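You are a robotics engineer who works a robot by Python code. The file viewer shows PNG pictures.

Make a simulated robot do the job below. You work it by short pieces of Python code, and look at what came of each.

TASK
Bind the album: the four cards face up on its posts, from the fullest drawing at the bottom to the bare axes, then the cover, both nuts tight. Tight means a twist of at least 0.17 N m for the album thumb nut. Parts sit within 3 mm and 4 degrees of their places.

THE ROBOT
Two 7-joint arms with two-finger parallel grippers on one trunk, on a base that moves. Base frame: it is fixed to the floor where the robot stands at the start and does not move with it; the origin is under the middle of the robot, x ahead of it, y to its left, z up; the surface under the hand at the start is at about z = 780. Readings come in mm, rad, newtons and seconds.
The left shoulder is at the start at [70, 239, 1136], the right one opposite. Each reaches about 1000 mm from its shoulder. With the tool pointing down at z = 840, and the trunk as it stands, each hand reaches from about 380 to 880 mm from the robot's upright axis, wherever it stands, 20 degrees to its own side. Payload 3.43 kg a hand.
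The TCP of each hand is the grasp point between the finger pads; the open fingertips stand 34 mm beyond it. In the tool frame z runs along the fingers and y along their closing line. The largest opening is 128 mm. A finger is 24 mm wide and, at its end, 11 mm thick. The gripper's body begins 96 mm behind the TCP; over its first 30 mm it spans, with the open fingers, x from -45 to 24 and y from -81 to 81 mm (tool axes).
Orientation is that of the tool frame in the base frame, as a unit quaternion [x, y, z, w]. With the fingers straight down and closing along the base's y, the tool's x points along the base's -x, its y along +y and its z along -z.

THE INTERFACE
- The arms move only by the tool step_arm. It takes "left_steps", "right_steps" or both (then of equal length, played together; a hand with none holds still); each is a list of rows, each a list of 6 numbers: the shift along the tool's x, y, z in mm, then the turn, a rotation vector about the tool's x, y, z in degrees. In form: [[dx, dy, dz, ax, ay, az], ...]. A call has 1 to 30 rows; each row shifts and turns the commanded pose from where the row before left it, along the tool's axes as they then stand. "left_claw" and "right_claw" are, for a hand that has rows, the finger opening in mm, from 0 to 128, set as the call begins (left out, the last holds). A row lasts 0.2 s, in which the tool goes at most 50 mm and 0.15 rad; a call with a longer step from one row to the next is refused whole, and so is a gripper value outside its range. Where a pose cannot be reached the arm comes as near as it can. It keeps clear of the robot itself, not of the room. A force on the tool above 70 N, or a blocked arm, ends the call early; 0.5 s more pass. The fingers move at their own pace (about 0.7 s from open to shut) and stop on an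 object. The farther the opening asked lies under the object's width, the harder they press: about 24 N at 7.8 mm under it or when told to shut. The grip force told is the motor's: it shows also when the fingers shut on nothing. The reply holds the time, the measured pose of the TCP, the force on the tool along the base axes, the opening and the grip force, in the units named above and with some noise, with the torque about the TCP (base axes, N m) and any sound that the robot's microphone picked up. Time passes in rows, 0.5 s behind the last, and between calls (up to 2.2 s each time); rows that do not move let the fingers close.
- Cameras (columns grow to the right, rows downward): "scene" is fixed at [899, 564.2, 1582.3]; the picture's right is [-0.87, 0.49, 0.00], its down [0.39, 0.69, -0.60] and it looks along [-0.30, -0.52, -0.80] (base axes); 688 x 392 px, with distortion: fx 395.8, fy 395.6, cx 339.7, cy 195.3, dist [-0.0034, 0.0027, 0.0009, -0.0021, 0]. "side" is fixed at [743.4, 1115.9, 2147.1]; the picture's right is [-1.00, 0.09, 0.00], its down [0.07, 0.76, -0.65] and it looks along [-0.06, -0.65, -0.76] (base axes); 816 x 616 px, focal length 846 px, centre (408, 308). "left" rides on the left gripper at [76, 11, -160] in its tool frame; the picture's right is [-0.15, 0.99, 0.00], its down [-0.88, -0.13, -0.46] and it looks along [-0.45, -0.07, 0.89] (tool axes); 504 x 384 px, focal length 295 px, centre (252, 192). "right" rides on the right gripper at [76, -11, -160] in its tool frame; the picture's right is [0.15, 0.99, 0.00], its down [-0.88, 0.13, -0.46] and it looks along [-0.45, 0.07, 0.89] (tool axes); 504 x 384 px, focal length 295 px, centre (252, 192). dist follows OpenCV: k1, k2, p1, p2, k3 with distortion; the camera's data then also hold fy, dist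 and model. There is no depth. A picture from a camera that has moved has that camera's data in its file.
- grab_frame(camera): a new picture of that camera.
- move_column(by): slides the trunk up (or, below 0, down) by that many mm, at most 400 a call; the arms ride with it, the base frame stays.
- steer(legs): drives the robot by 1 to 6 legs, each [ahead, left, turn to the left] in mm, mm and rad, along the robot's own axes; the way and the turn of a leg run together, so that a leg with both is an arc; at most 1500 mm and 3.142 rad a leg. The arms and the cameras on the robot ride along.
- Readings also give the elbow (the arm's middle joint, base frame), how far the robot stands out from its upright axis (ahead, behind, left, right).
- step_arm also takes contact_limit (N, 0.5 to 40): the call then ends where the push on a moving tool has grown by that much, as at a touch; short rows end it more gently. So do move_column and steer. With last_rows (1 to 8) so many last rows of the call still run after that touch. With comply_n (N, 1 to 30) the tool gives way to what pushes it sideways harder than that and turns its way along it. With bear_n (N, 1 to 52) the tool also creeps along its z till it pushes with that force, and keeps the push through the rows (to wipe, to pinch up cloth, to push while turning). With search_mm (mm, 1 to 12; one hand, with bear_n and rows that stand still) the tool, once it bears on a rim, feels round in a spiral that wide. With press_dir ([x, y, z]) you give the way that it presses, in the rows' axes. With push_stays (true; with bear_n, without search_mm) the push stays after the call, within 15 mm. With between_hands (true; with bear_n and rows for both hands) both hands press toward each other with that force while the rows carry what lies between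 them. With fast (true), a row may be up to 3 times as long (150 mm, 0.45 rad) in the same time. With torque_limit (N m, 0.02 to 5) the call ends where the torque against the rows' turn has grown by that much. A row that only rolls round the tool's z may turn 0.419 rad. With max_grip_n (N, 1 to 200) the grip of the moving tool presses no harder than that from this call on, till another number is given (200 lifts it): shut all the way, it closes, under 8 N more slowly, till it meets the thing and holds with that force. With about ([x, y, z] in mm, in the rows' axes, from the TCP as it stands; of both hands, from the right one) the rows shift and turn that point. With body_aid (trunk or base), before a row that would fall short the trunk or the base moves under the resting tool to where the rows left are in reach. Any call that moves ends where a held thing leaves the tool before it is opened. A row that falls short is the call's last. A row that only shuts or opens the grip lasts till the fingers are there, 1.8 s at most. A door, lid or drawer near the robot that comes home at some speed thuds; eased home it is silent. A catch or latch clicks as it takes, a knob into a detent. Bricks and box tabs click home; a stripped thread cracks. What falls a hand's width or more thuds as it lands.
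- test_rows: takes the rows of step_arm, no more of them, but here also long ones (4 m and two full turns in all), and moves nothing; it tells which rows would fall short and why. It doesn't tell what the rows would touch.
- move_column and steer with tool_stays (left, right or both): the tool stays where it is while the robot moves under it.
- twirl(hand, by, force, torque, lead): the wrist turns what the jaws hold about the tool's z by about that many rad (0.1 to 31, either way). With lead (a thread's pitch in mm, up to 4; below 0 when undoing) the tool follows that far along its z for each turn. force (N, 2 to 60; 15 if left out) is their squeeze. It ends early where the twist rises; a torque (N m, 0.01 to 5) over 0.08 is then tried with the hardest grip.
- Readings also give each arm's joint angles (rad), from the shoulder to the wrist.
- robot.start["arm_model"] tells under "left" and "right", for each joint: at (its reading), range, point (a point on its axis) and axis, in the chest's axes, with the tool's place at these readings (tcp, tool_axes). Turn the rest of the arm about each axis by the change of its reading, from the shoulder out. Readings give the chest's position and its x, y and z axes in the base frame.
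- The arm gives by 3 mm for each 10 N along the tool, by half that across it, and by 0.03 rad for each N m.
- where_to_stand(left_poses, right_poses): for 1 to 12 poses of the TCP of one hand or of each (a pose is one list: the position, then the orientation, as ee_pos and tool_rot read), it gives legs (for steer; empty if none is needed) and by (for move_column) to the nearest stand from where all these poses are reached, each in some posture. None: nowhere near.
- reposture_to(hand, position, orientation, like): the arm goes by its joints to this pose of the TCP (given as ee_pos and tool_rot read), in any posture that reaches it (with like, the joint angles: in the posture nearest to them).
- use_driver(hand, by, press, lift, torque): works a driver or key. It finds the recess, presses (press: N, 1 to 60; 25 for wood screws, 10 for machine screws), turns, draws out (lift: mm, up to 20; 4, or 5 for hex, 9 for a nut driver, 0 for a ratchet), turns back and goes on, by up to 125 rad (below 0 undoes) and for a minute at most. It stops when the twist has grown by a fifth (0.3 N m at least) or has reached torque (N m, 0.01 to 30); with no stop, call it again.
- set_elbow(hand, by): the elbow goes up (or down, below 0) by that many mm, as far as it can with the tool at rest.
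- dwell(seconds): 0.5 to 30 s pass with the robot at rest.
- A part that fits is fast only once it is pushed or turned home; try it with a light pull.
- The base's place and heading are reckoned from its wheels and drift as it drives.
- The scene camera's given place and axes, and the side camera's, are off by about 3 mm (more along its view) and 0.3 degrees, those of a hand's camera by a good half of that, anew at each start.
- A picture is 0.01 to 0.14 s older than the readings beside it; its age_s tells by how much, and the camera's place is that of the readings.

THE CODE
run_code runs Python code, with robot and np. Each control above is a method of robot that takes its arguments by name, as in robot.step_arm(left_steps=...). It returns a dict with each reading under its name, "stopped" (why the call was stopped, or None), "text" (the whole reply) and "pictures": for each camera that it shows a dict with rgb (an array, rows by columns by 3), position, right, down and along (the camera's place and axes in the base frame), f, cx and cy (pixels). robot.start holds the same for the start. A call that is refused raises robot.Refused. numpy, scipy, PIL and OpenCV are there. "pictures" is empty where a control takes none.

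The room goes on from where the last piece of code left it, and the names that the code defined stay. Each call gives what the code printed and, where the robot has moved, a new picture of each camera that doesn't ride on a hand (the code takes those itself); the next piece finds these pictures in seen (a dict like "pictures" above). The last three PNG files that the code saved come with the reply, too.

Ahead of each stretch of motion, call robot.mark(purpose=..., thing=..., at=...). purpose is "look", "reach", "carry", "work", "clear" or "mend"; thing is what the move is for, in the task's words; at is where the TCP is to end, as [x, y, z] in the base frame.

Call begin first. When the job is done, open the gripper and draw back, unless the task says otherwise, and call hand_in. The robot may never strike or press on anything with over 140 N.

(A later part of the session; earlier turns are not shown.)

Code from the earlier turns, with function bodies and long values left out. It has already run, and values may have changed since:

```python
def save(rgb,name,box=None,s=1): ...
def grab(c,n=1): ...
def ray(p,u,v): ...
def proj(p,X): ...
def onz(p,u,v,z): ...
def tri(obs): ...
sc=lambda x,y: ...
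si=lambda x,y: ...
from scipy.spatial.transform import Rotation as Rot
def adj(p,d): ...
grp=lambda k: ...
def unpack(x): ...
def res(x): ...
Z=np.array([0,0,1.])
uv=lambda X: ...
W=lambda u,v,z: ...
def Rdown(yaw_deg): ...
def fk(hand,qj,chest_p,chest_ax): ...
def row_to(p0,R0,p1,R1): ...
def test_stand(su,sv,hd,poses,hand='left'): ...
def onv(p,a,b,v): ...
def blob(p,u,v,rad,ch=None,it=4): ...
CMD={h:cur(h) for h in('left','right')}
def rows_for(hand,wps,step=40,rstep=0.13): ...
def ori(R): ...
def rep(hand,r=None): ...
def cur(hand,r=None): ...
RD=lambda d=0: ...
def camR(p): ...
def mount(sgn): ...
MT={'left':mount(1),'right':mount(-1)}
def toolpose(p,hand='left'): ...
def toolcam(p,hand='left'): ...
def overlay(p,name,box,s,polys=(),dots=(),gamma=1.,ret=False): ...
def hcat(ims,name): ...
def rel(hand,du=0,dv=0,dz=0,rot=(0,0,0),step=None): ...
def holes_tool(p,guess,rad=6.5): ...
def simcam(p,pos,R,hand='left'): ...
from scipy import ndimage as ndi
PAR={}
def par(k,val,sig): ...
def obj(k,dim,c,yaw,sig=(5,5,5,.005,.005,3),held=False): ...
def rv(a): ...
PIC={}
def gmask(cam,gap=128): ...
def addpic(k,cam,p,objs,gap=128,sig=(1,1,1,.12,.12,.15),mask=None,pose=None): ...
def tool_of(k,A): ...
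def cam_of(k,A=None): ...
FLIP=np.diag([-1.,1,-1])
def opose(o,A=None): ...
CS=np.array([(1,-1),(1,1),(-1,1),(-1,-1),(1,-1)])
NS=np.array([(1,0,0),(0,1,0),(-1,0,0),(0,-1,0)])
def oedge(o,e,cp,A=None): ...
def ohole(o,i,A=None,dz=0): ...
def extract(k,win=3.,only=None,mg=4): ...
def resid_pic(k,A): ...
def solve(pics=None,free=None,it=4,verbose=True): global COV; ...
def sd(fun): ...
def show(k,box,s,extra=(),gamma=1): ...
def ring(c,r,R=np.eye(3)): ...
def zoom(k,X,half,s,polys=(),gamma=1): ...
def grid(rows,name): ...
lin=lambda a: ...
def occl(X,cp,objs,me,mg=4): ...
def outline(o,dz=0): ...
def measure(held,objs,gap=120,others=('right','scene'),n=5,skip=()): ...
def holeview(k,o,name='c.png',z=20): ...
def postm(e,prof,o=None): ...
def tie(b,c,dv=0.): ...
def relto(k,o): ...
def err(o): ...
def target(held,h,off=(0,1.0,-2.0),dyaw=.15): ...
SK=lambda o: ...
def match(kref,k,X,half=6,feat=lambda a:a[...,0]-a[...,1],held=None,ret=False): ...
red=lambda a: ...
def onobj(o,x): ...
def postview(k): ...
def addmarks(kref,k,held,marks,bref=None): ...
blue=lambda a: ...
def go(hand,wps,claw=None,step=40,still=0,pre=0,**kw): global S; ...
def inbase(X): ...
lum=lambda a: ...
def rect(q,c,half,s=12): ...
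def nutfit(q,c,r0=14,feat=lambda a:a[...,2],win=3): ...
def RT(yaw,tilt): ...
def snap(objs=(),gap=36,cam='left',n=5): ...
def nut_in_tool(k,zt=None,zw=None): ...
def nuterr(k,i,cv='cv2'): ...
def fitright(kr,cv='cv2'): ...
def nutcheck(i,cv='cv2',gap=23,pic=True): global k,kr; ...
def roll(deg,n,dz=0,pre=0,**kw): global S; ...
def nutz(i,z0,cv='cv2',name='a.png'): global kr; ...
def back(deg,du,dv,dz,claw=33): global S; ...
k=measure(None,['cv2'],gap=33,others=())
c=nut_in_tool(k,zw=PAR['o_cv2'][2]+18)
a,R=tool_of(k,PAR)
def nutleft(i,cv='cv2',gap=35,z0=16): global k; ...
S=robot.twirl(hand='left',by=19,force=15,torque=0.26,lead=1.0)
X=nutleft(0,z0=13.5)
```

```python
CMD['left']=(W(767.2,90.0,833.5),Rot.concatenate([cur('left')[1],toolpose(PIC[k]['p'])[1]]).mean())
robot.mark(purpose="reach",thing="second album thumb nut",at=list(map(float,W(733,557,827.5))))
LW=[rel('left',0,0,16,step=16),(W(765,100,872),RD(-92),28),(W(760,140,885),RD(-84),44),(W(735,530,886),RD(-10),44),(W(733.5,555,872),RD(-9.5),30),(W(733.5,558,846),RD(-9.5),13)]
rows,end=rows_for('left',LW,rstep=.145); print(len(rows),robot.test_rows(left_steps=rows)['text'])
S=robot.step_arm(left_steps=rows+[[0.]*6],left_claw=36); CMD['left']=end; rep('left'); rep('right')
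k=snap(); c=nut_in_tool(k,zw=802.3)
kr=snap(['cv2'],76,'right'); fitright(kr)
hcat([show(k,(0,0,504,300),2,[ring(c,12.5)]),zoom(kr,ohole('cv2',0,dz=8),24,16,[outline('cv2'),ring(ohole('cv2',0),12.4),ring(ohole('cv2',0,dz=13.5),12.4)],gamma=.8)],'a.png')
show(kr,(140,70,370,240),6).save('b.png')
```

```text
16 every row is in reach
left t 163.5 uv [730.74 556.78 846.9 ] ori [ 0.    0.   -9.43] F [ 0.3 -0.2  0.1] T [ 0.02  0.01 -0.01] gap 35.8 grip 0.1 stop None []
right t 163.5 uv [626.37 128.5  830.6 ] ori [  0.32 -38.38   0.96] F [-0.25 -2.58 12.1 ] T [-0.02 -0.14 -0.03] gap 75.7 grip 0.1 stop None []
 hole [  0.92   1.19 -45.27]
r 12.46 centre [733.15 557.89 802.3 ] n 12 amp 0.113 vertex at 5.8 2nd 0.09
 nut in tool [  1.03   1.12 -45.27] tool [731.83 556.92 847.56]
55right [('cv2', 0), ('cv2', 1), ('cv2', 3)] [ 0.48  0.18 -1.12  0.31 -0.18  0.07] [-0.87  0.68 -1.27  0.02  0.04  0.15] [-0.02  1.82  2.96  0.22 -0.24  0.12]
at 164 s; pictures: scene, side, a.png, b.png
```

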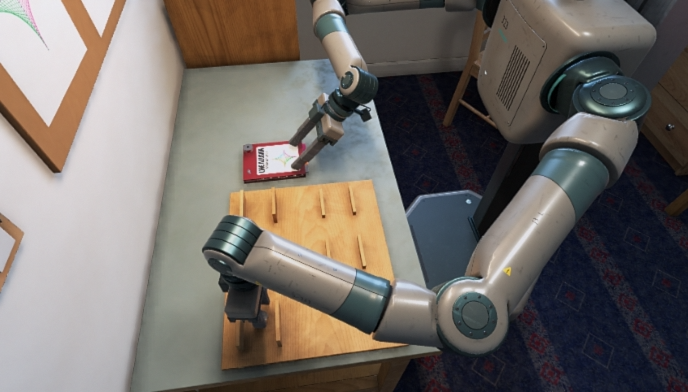

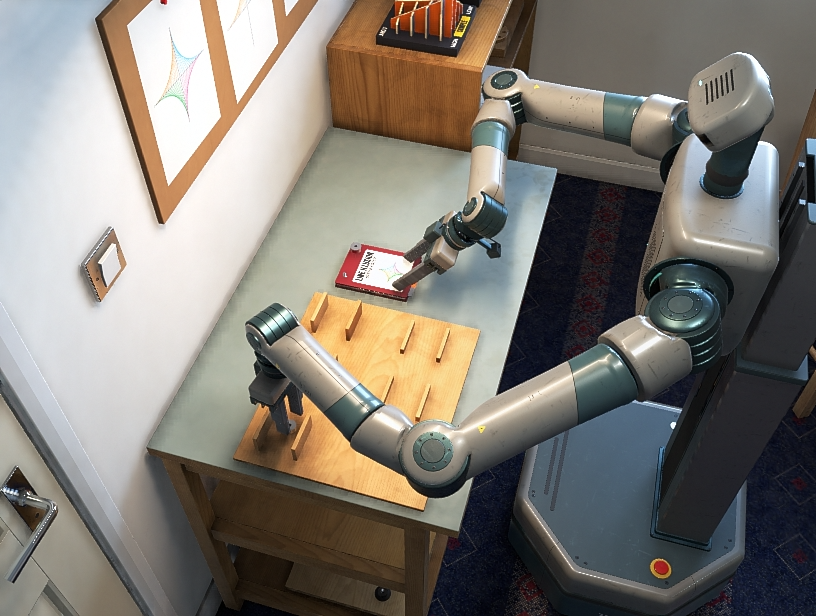

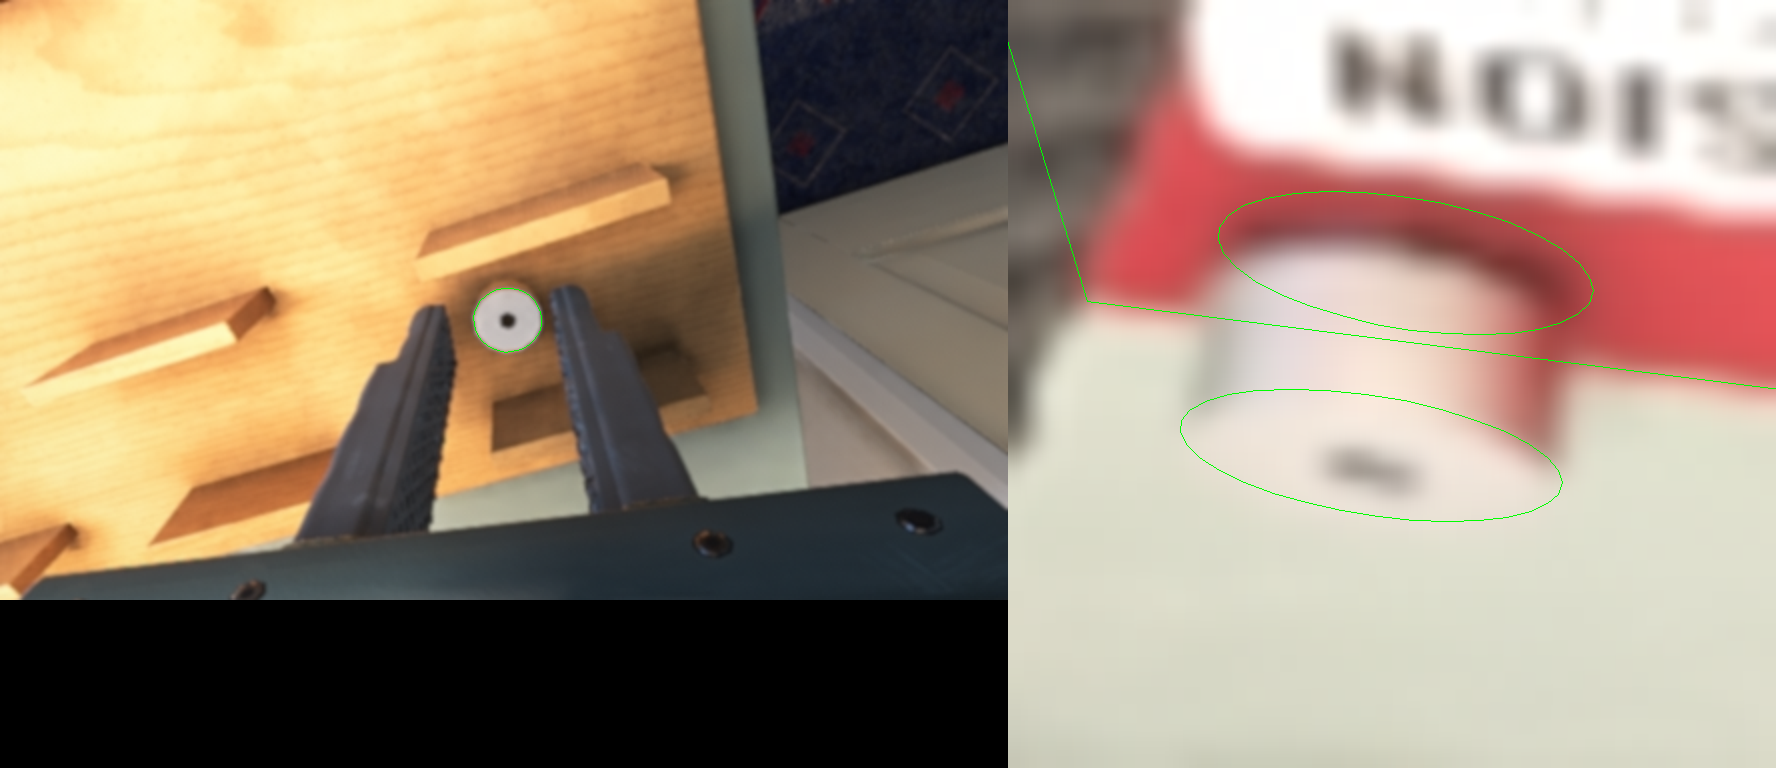

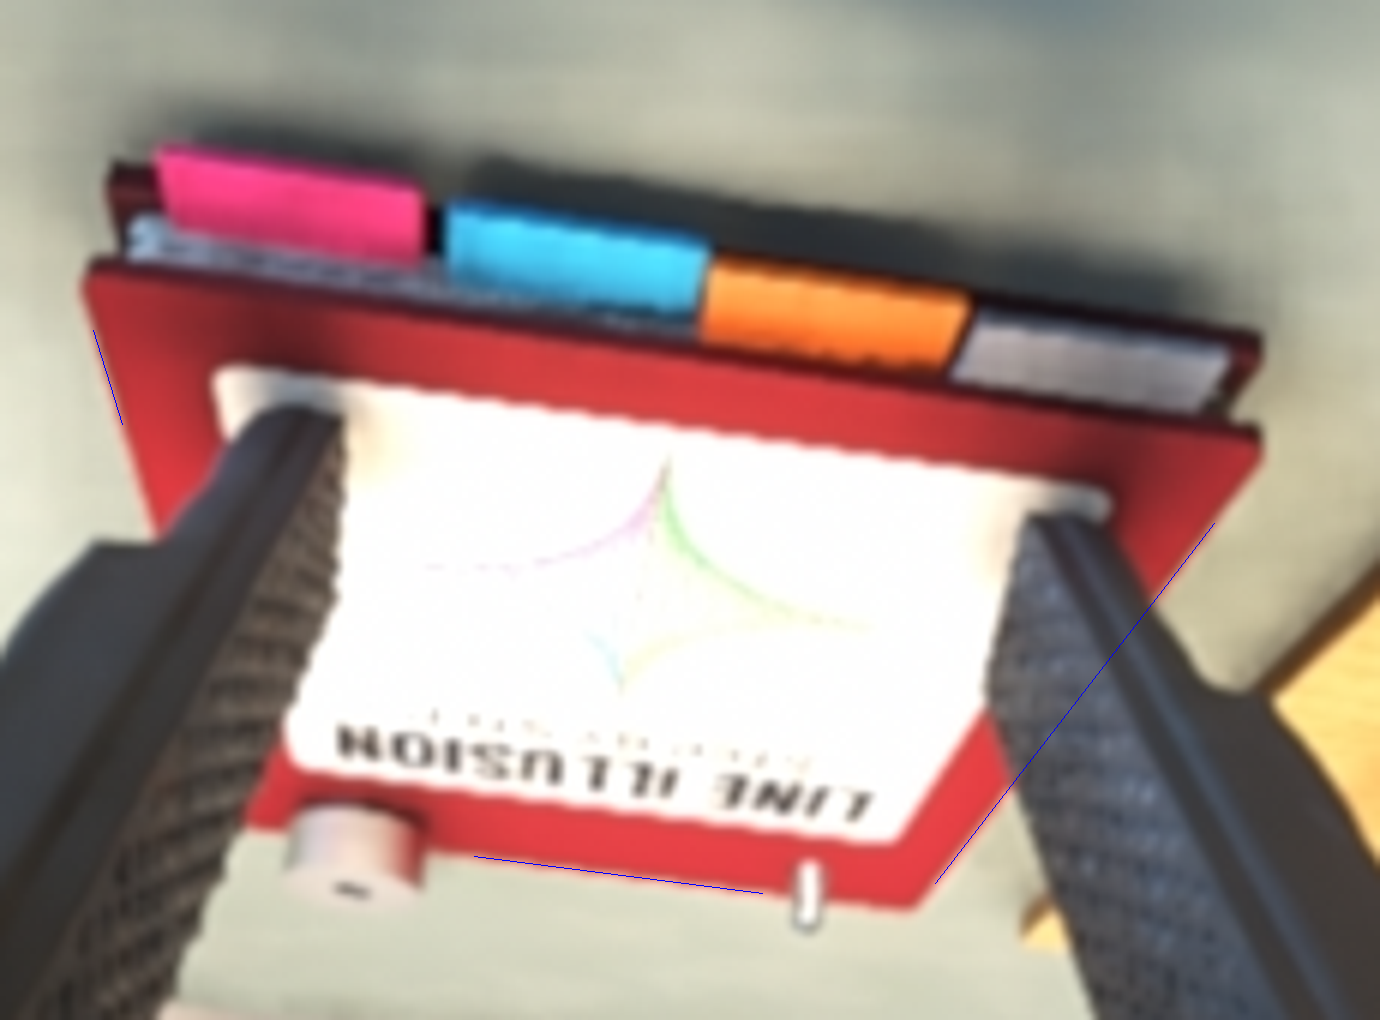

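```python
go('left',[rel('left',1.3,1.2,-10),rel('left',1.3,1.2,-20)],step=11)
k=snap(); c=nut_in_tool(k,zw=802.)
a,R=tool_of(k,PAR); d=(R@FLIP).T@(c-a)
assert abs(d[0]+.2)<1.0
go('left',[],claw=0,still=2,max_grip_n=20)
k=snap(gap=25); c=nut_in_tool(k,zw=802.)
zoom(k,c,45,10).save('a.png')
```

```text
left t 164.4 uv [732.89 556.79 826.2 ] ori [ 0.    0.   -9.47] F [ 0.17 -0.69 -0.4 ] T [ 0.   -0.01  0.02] gap 35.8 grip 0.1 stop None []
 hole [ -0.76   0.91 -24.58]
r 12.47 centre [732.12 558.07 802.  ] n 12 amp 0.159 vertex at 6.2 2nd 0.12
 nut in tool [ -0.69   0.88 -24.58] tool [732.64 557.08 826.58]
left t 165.4 uv [732.98 557.36 826.3 ] ori [-0.11 -0.02 -9.43] F [-0.73  0.46  0.  ] T [ 0.01  0.01 -0.01] gap 22.7 grip 19.5 stop None []
 hole [ -1.01  -0.33 -24.65]
r 12.31 centre [733.08 557.18 802.  ] n 5 amp 0.143 vertex at 11.9 2nd 0.13
 nut in tool [ -0.9   -0.18 -24.65] tool [733.95 557.3  826.65]
at 165 s; pictures: scene, side, a.png
```

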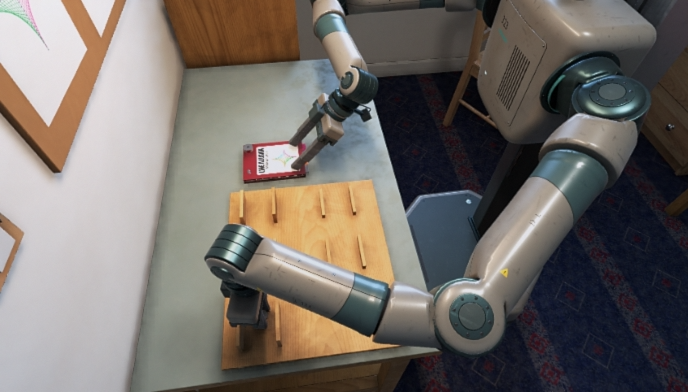

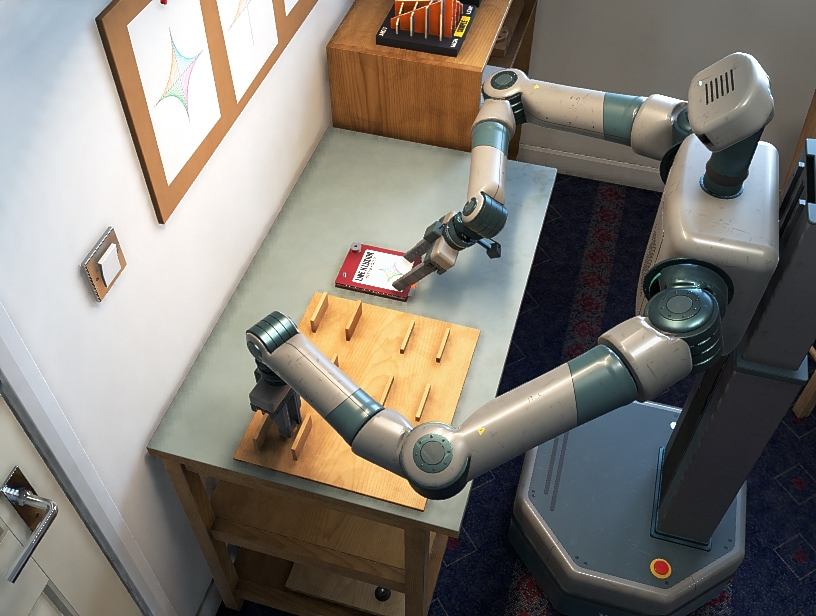

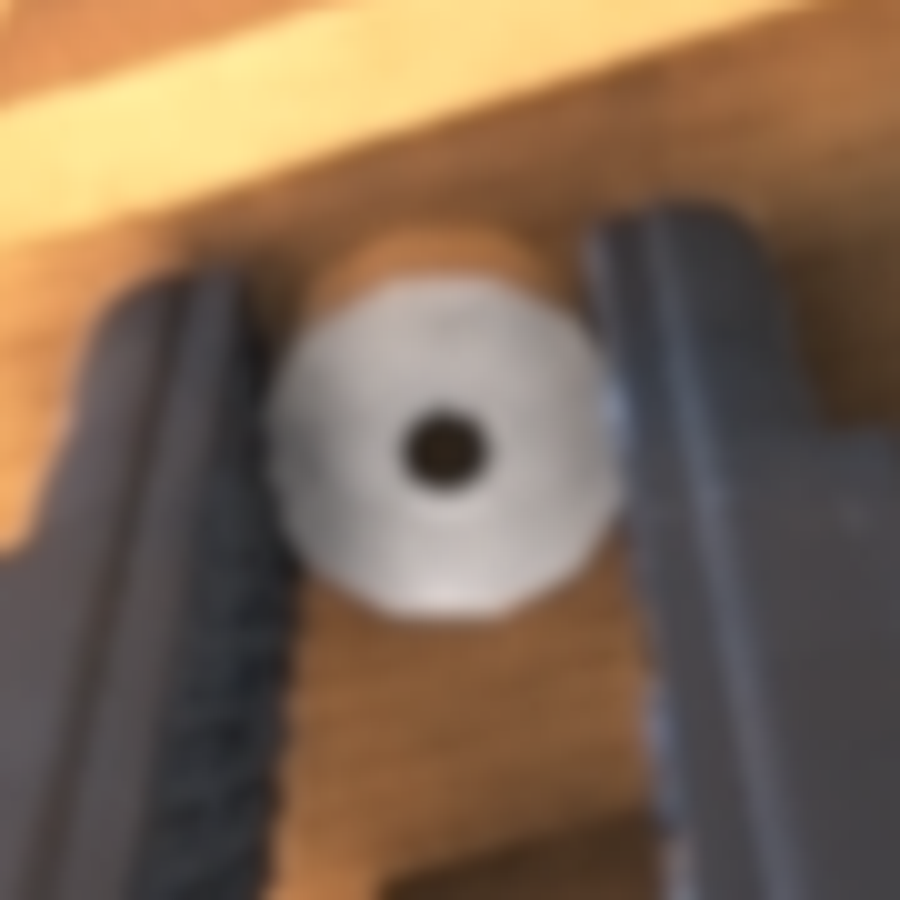

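```python
NT=np.array([-1.,-.35,-24.6]); h=ohole('cv2',1); print(h)
robot.mark(purpose="carry",thing="second album thumb nut",at=list(map(float,W(765,169.5,838))))
tp=W(h[0]+.4,h[1]+2.0,846)
go('left',[rel('left',0,0,20,step=20),(W(735,553,876),RD(-8),34),(W(738,520,885),RD(-7),36),(W(762,205,883),RD(1),46),(tp+W(-.5,6,26),RD(1.1),32),(tp+W(0,0,10),RD(1.1),20),(tp,RD(1.1),6)],still=1)
rep('right')
obj('cv3','d_cov',PAR['o_cv2'][:3],PAR['o_cv2'][5],(2,2,.3,.1,.1,1))
e=nutcheck(1,'cv3'); print(PAR['o_cv3'])
```

```text
[764.31 169.22 794.75]
left t 169.1 uv [763.5  169.23 848.1 ] ori [-0.09 -0.13  0.91] F [0.41 0.06 0.  ] T [-0.04  0.01  0.  ] gap 22.7 grip 19.4 stop None []
right t 169.1 uv [626.3  128.69 830.6 ] ori [  0.5  -38.69   1.08] F [ 0.22 -0.02 11.2 ] T [-0.09 -0.18 -0.12] gap 75.7 grip 0.0 stop None []
{'58': (2, 0.1)}
tool [763.07 168.44 847.92] cmd [764.71 171.22 846.  ] dp [-0.    0.27 -0.16  0.01 -0.01 -0.  ]
59right [('cv3', 0), ('cv3', 1), ('cv3', 3)] [ 0.19  0.01 -0.36  0.27 -0.05  0.07] [-0.26 -0.17 -0.9  -0.    0.01  0.06] [ 0.12  1.78  3.07  0.21 -0.25  0.12]
nut top - cover hole [-3.55 -0.26 28.  ] miss [0.31 0.31] in tool [ -1.22  -0.6  -25.03] | by NT [-3.34  0.   28.44]
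[701.1  127.11 794.93  -0.     0.02   0.92]
at 169 s; pictures: scene, side, a.png
```

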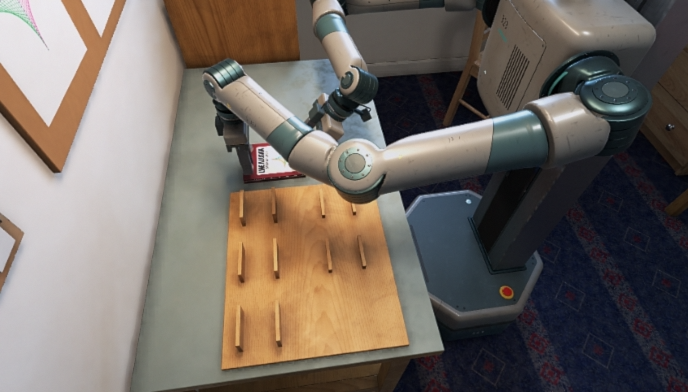

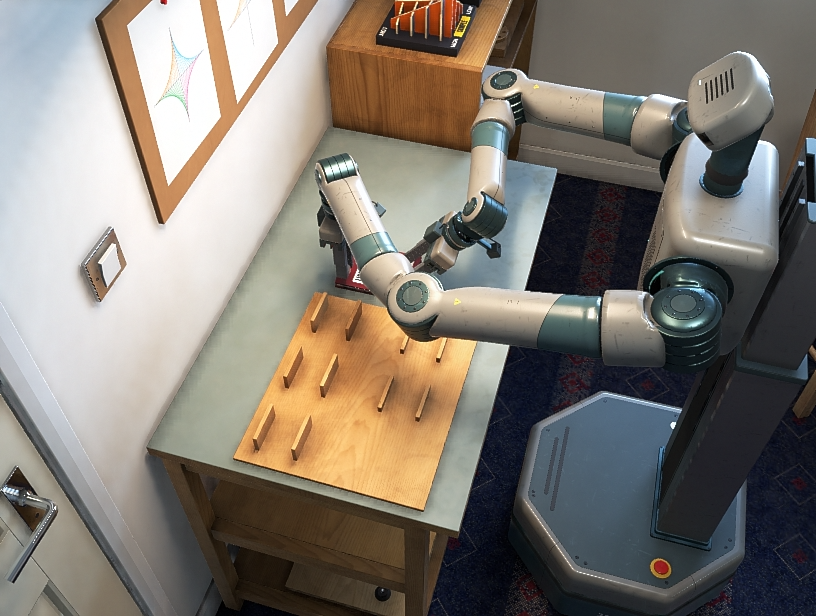

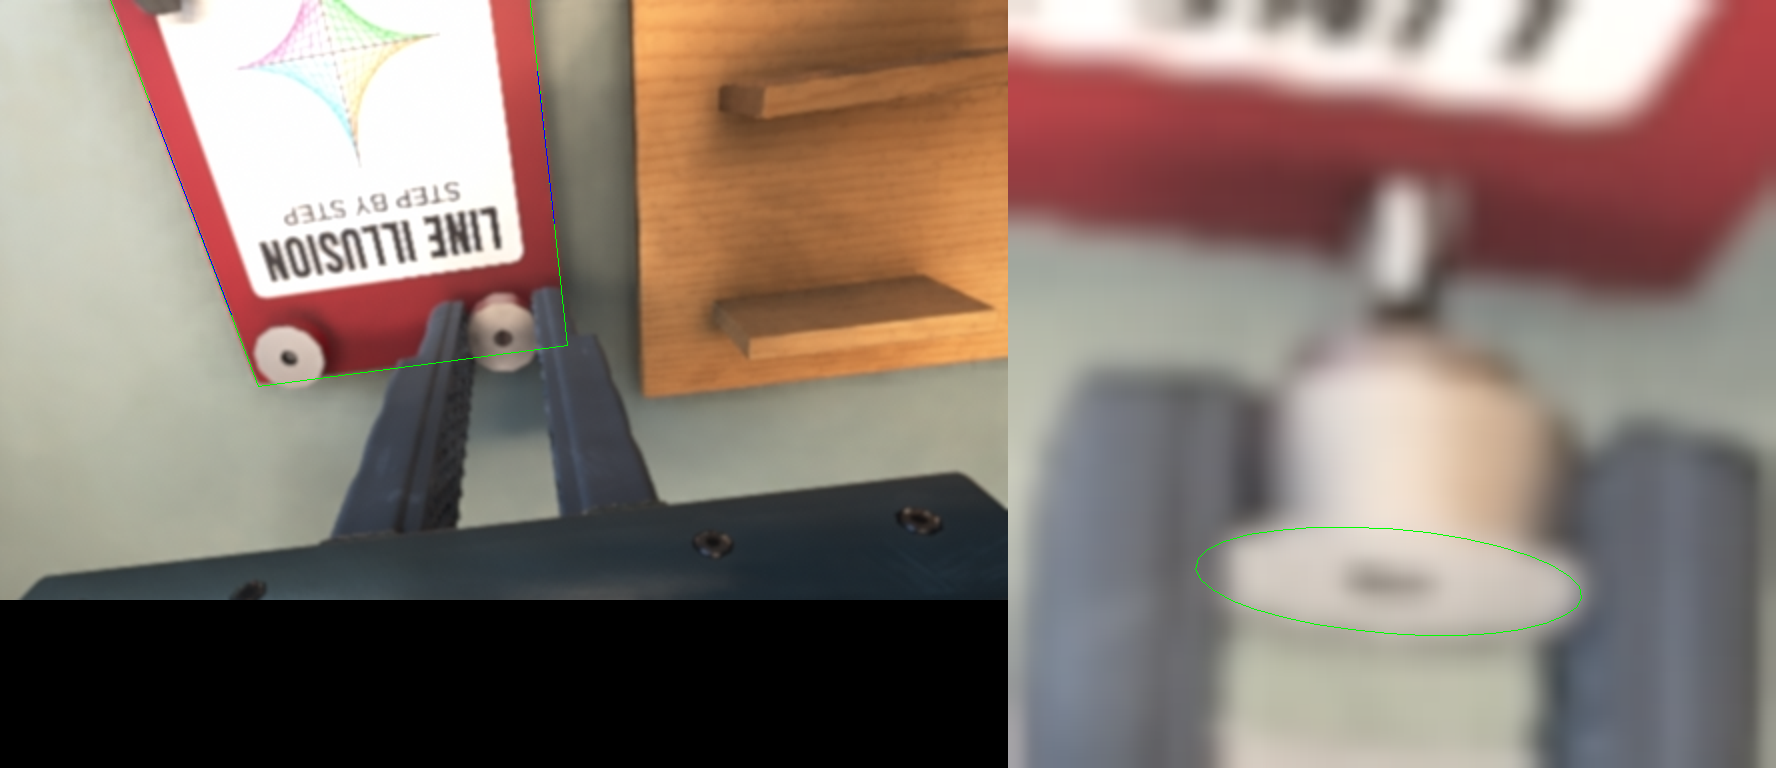

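```python
def labelmarks(kref,cvref,k,cv):
    gr=lambda a:a[...,1]
    for x in[(32,-38,0),(32,0,0),(32,38,0),(-28,0,0)]:
        X=onobj(cvref,x); off=onobj(cv,x)-X
        d,e,y=match(kref,k,X,8,lambda a:ndi.gaussian_filter(gr(a),1.0)); ok=e<.35 and np.linalg.norm(d)<4
        print(' label',x,d-off[:2],round(e,2),ok)
        if ok: PIC[k]['pts'].append((lambda A,x=np.array(x,float),b=cv:opose(b,A)[0]+opose(b,A)[1]@x,y,.2))
    solve(it=2,verbose=False)
def nuttri(i,cv):
    q=cam_of(k); qr=cam_of(kr); a,R=tool_of(k,PAR); g=a+(R@FLIP)@NT
    X,e=tri([(q,*blob(q,*proj(q,g)[0],7.5)),(qr,*blob(qr,*proj(qr,g)[0],2.6))])
    print('nut top - cover hole',X-ohole(cv,i),'miss',np.round(e,2),'in tool',(R@FLIP).T@(X-a),'| by NT',g-ohole(cv,i)); return X-ohole(cv,i)
labelmarks('40','cv2',k,'cv3'); e=nuttri(1,'cv3'); print(PAR['o_cv3'])
hcat([zoom(kk,ohole('cv2',1,dz=8),12,20,[ring(ohole('cv2',1,dz=11),2.5),ring(ohole('cv2',1),3.4)],gamma=.8) for kk in('40','46','53')]+[zoom(k,ohole('cv3',0,dz=8),30,8,[outline('cv3'),ring(ohole('cv3',0,dz=14.5),3),ring(ohole('cv3',0,dz=14.5),12.5)])],'a.png')
```

```text
label (32, -38, 0) [-0.68 -0.23] 0.14 True
 label (32, 0, 0) [-0.67 -0.12] 0.14 True
 label (32, 38, 0) [-0.61  0.12] 0.17 True
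 label (-28, 0, 0) [-0.75 -0.26] 0.69 False
nut top - cover hole [-2.94 -0.24 27.85] miss [0.23 0.23] in tool [ -1.37  -0.52 -24.7 ] | by NT [-2.57 -0.07 27.94]
[700.6  127.14 794.97  -0.     0.01   0.89]
at 169 s; pictures: a.png
```

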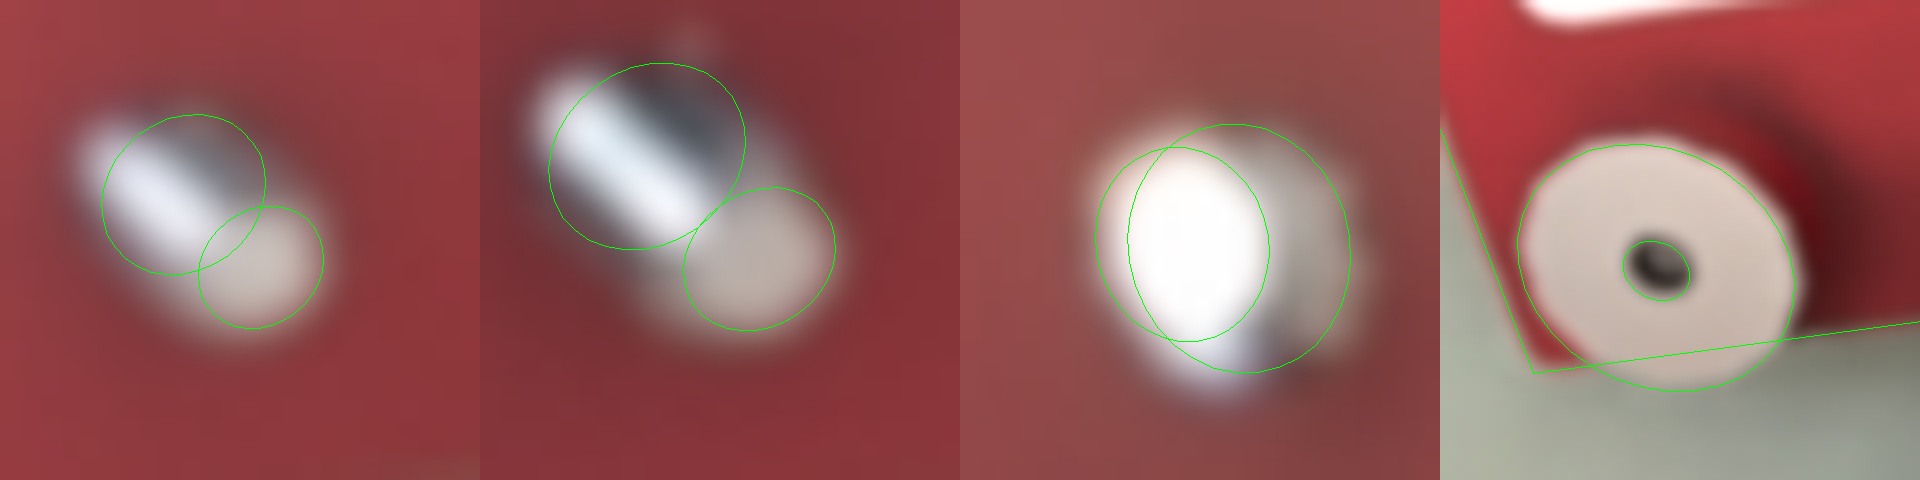

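```python
NT=np.array([-1.2,-.45,-24.7])
go('left',[rel('left',2.4,0,-.5)],still=1)
e=nutcheck(1,'cv3'); labelmarks('40','cv2',k,'cv3'); e=nuttri(1,'cv3')
```

```text
left t 169.8 uv [767.08 170.79 847.5 ] ori [-0.09 -0.13  0.91] F [ 0.24 -0.33 -0.9 ] T [-0.01 -0.    0.  ] gap 22.7 grip 19.0 stop None []
{'60': (2, 0.24)}
tool [766.87 170.19 847.22] cmd [767.11 171.22 845.5 ] dp [-0.01  0.8  -0.14  0.02 -0.02 -0.05]
61right [('cv3', 0), ('cv3', 1), ('cv3', 3)] [ 0.21  0.05 -0.28  0.17 -0.06  0.  ] [-0.34 -0.27 -0.82 -0.    0.02  0.04] [ 0.21  1.72  3.14  0.21 -0.25  0.12]
nut top - cover hole [ 0.32  1.87 27.47] miss [0.1 0.1] in tool [ -1.4   -0.39 -24.76] | by NT [ 0.52  1.82 27.53]
 label (32, -38, 0) [-0.2  -0.21] 0.13 True
 label (32, 0, 0) [-0.21 -0.11] 0.13 True
 label (32, 38, 0) [-0.17  0.1 ] 0.17 True
 label (-28, 0, 0) [-0.24 -0.2 ] 0.62 False
nut top - cover hole [ 0.63  1.85 27.14] miss [0.03 0.03] in tool [ -1.41  -0.34 -24.79] | by NT [ 0.84  1.74 27.23]
at 170 s; pictures: scene, side, a.png
```

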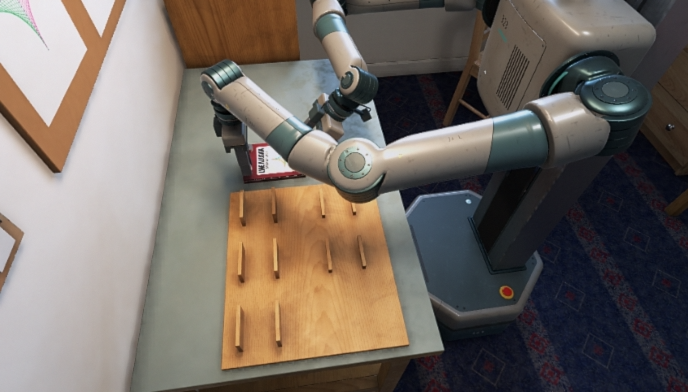

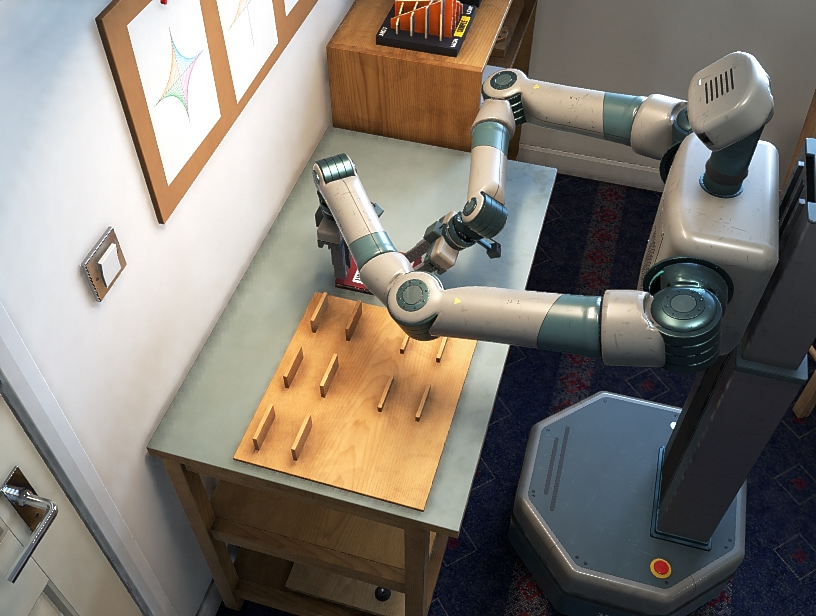

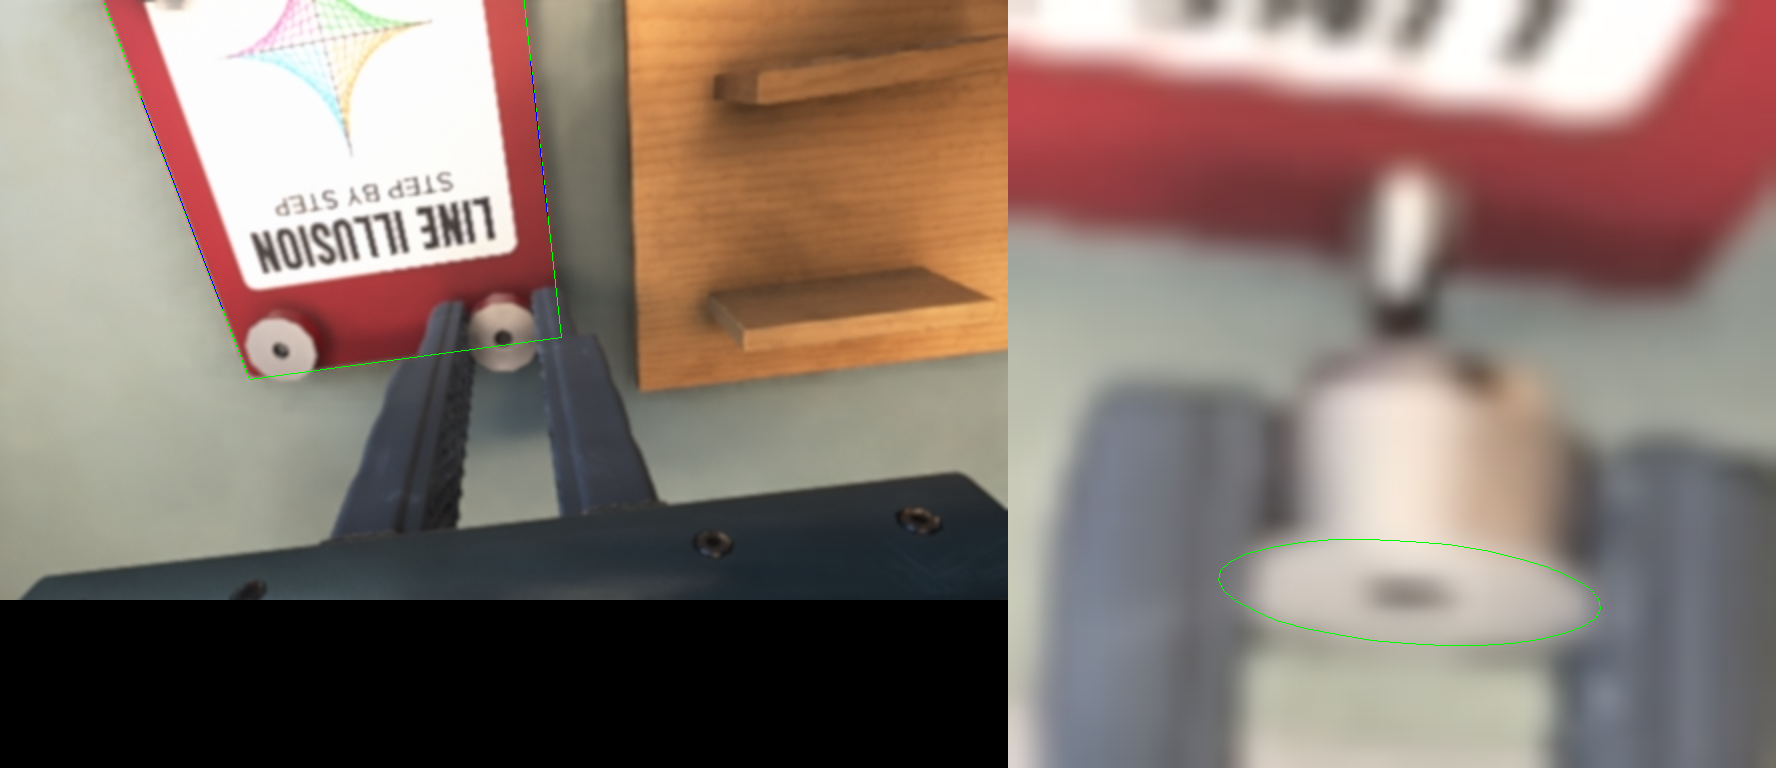

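```python
go('left',[rel('left',-.7,-1.75,0,step=1.0),rel('left',-.7,-1.75,-12)],step=1.4,contact_limit=4)
e=nutcheck(1,'cv3'); labelmarks('40','cv2',k,'cv3'); e=nuttri(1,'cv3')
print(S['left_joint angles'])
```

```text
left t 172.8 uv [765.71 168.83 838.1 ] ori [-0.11 -0.02  0.91] F [1.37 0.34 0.3 ] T [0.02 0.03 0.  ] gap 22.7 grip 18.4 stop stopped in row 11 (left hand): the force on the tool changed by as much as was asked; the commanded pose now lies on the row's line, as far along as the tool got []
{'62': (2, 0.07)}
tool [764.84 168.15 838.52] cmd [766.41 169.47 838.1 ] dp [ 0.   -0.14  0.22 -0.01 -0.   -0.01]
63right [('cv3', 0), ('cv3', 1), ('cv3', 3)] [ 0.71 -0.41 -0.31  0.17 -0.   -0.05] [-0.32 -0.17 -0.71  0.02  0.02  0.03] [ 0.29  1.7   3.19  0.2  -0.26  0.12]
nut top - cover hole [-1.67 -0.26 18.91] miss [0.18 0.18] in tool [ -1.35  -0.41 -24.58] | by NT [-1.52 -0.31 18.79]
 label (32, -38, 0) [-0.53 -0.27] 0.13 True
 label (32, 0, 0) [-0.52 -0.17] 0.14 True
 label (32, 38, 0) [-0.45  0.05] 0.19 True
 label (-28, 0, 0) [-0.69 -0.16] 0.56 False
nut top - cover hole [-1.11 -0.23 18.74] miss [0.12 0.12] in tool [ -1.41  -0.34 -24.47] | by NT [-0.9  -0.33 18.51]
[1.326, 0.045, -1.229, 1.0, 1.182, -1.702, 0.885]
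at 173 s; pictures: scene, side, a.png
```

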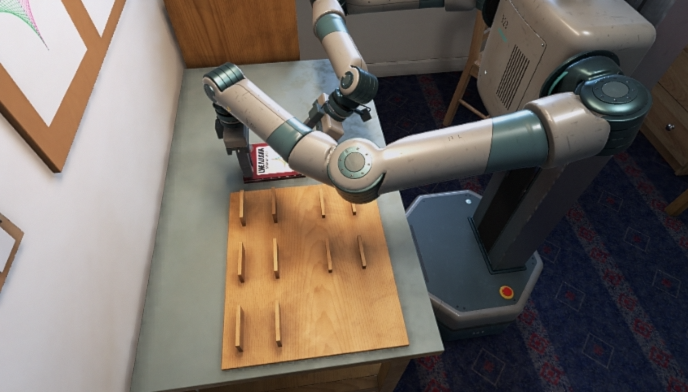

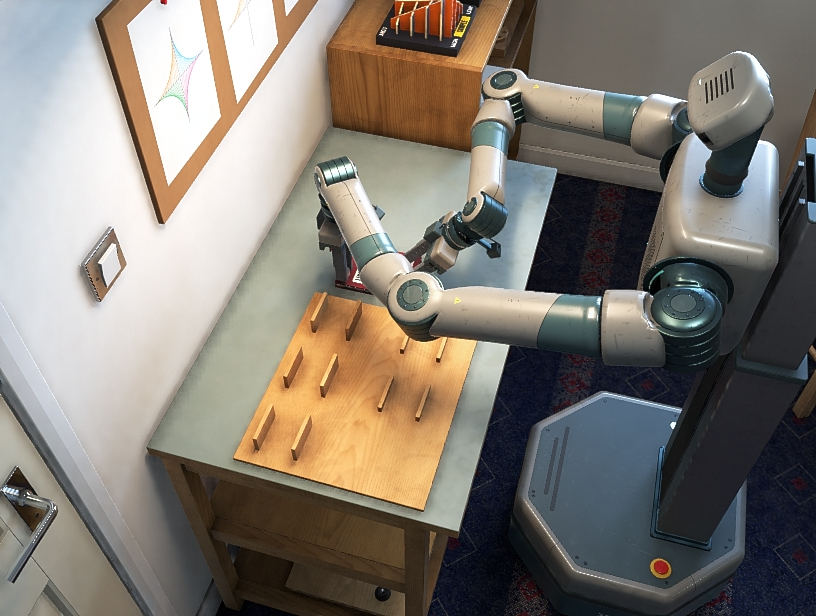

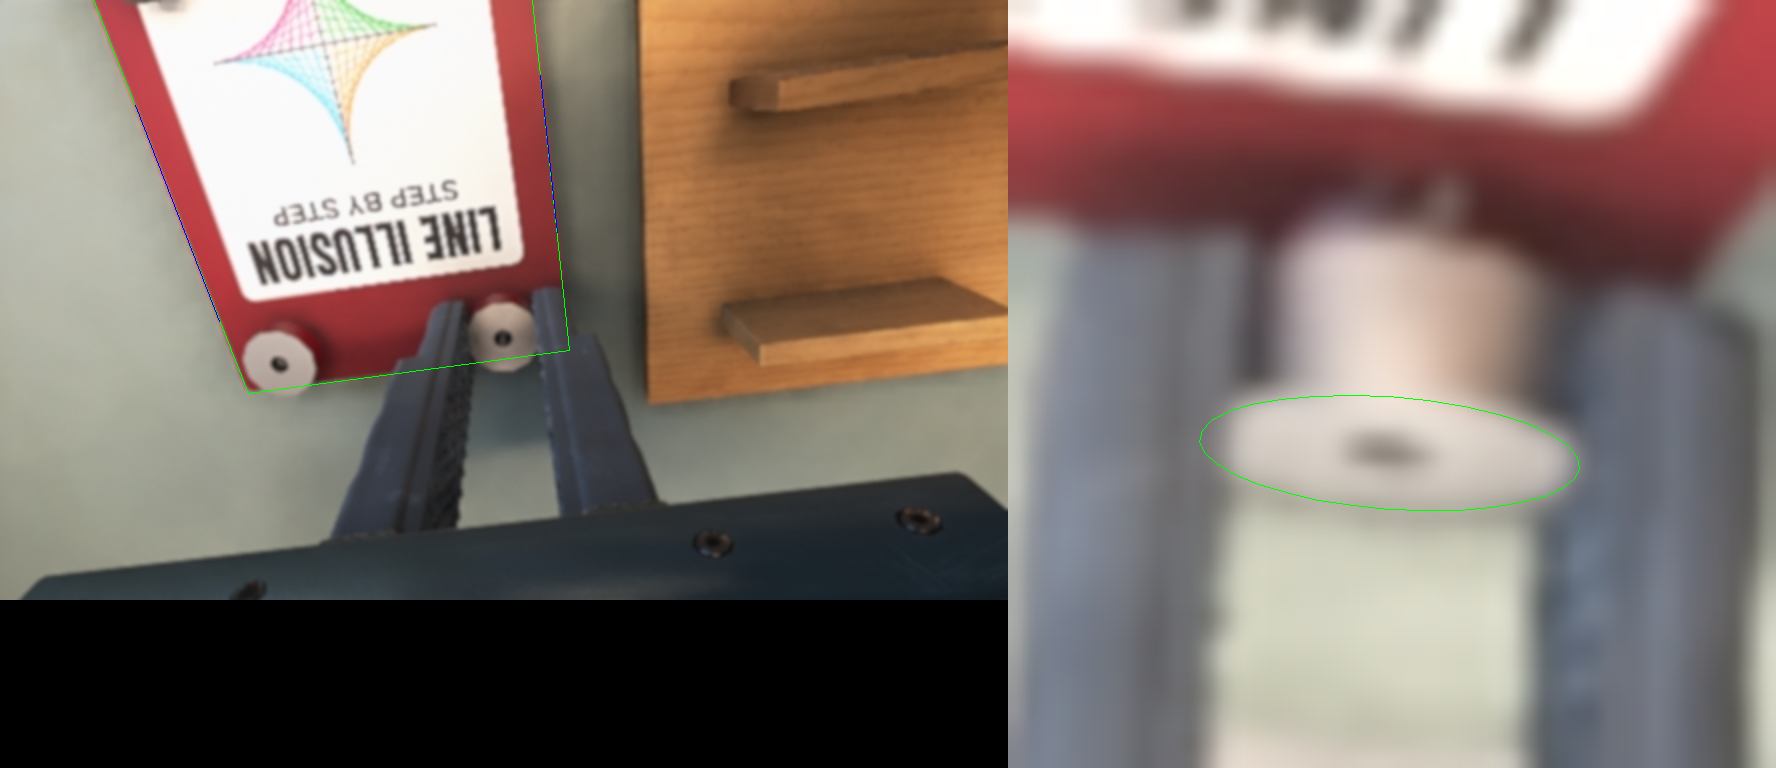

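```python
robot.mark(purpose="work",thing="second album thumb nut",at=list(map(float,W(765,168.6,834))))
roll(180,8,pre=1,bear_n=4,torque_limit=0.15,max_grip_n=200)
nutz(1,18.5,'cv3')
```

```text
left t 175.8 uv [766.23 168.61 837.6 ] ori [   0.14    0.21 -178.73] F [0.93 0.91 4.2 ] T [0.01 0.04 0.01] gap 22.7 grip 23.6 stop None []
right t 175.8 uv [626.37 128.5  830.6 ] ori [  0.48 -38.58   1.08] F [ 0.82 -0.42 12.1 ] T [-0.05 -0.12 -0.06] gap 75.7 grip 0.0 stop None []
turned 178.5336489627645
64right [('cv3', 0), ('cv3', 1), ('cv3', 3)] [ 0.67 -0.47 -0.27  0.18  0.02 -0.02] [-0.22 -0.04 -0.63  0.02  0.01  0.03] [ 0.35  1.69  3.23  0.2  -0.26  0.13]
nut top over cover 18.1
at 176 s; pictures: scene, side, a.png
```

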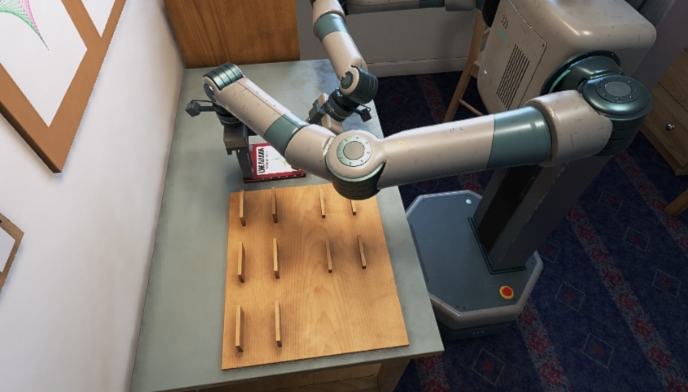

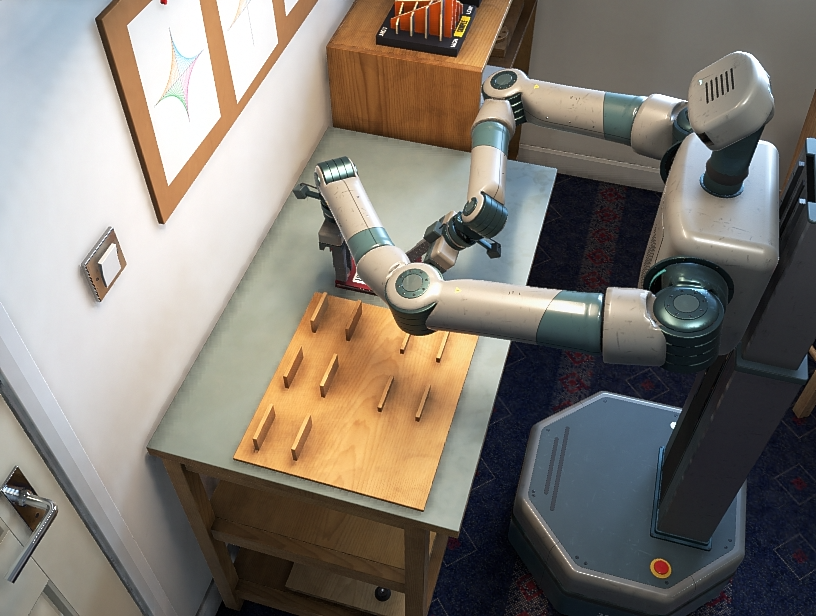

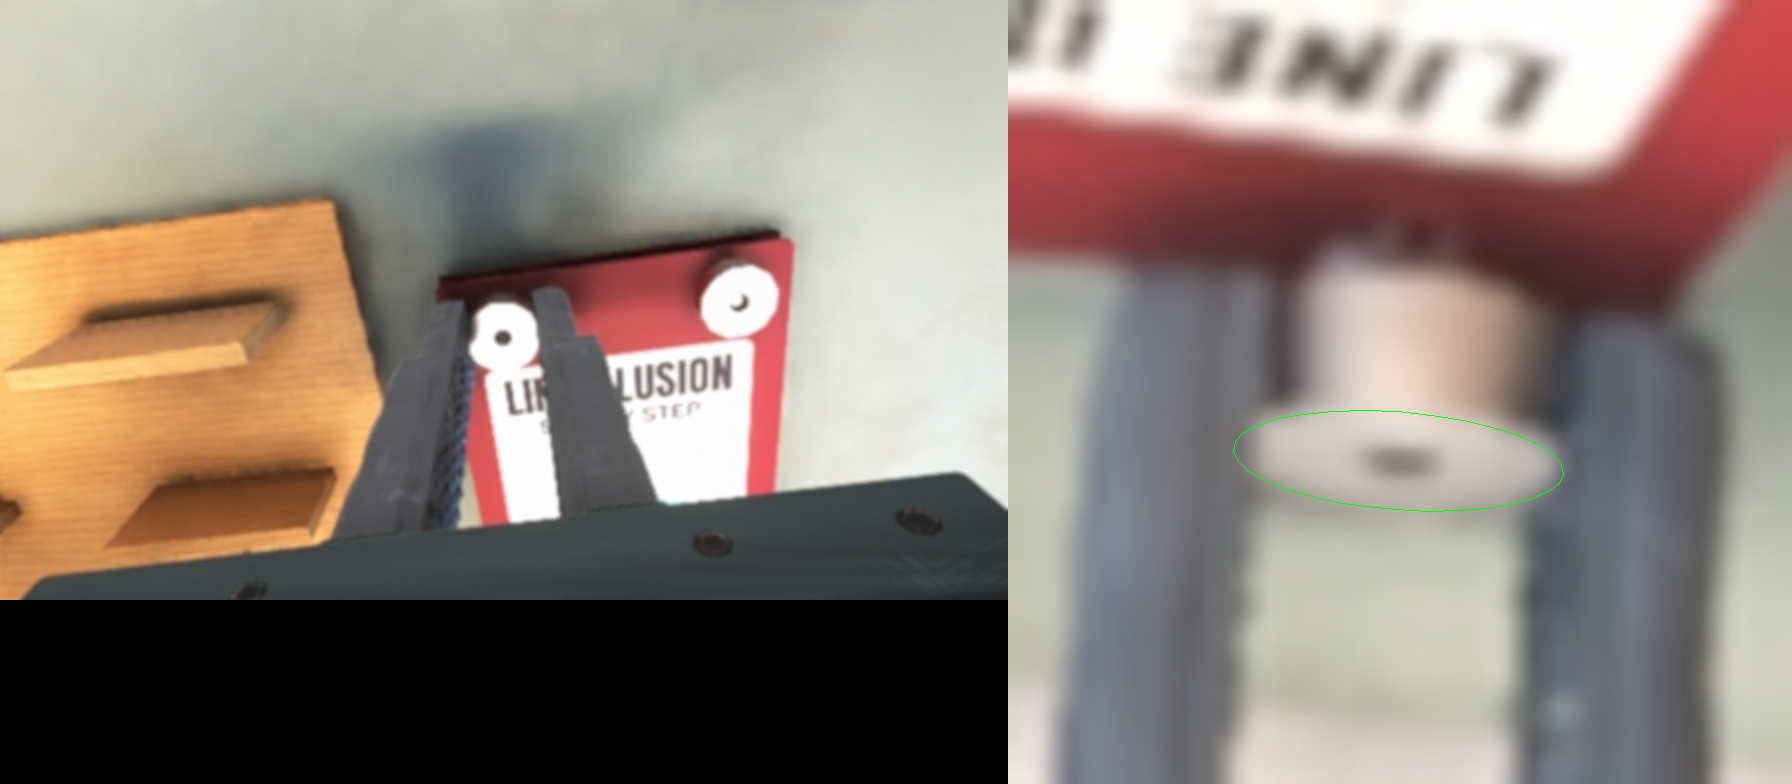

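```python
back(180,0,0,.6)
assert S['stopped'] is None and 835<S['left_ee_pos'][2]<840
S=robot.twirl(hand='left',by=30,force=15,torque=0.26,lead=1.0)
print(S['text'][-260:]); rep('left'); rep('right'); print(S['left_joint angles'])
nutz(1,15,'cv3')
X=nutleft(1,'cv3',z0=14)
zoom(k,X,26,14,[outline('cv3')]).save('b.png')
```

```text
left t 178.6 uv [764.32 168.27 836.7 ] ori [-0.07 -0.25  1.61] F [-0.37  0.93  0.5 ] T [ 0.   -0.01  0.01] gap 33.3 grip 0.0 stop None []
s out: [785.0, 299.0, 307.0, 454.0]
chest position: [99.6, 141.1, 1136.6]
chest axes: [[0.9336, -0.3583, -0.0036], [0.3583, 0.9336, 0.0007], [0.0031, -0.0019, 1.0]]
fingers rolled: 23.195
strokes: 11
stopped: the twist at the wrist rose to the torque asked for
left t 243.2 uv [767.11 167.24 837.3 ] ori [  0.31  -0.41 -12.08] F [-0.11  0.28  0.7 ] T [-0.01 -0.01  0.01] gap 35.2 grip 0.0 stop the twist at the wrist rose to the torque asked for []
right t 243.2 uv [626.23 128.33 830.6 ] ori [  0.36 -38.6    1.08] F [ 0.78 -0.33 13.  ] T [-0.05 -0.15  0.01] gap 75.7 grip 0.1 stop the twist at the wrist rose to the torque asked for []
[1.079, -0.155, -0.553, 1.004, 0.445, -1.99, 0.375]
65right [('cv3', 1), ('cv3', 3)] [-0.05 -0.11 -0.09 -0.1 ] [ 0.   -0.2   0.9  -0.   -0.01  0.01] [ 0.29  1.69  3.17  0.2  -0.26  0.13]
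nut top over cover 13.5
{'66': (1, 0.01)}
tool [765.03 167.35 836.61] cmd [766.41 169.47 838.7 ] dp [ 0.   -0.09  0.06 -0.    0.    0.  ]
r 12.6 centre [764.22 167.75 809.05] n 12 amp 0.139 vertex at -4.9 2nd 0.11
r 12.6 centre [764.22 167.75 809.05] n 12 amp 0.149 vertex at -4.8 2nd 0.11
nut top - hole [-0.18 -0.49 12.13] in tool [ -0.33  -0.02 -29.43]
at 243 s; pictures: scene, side, a.png, b.png
```

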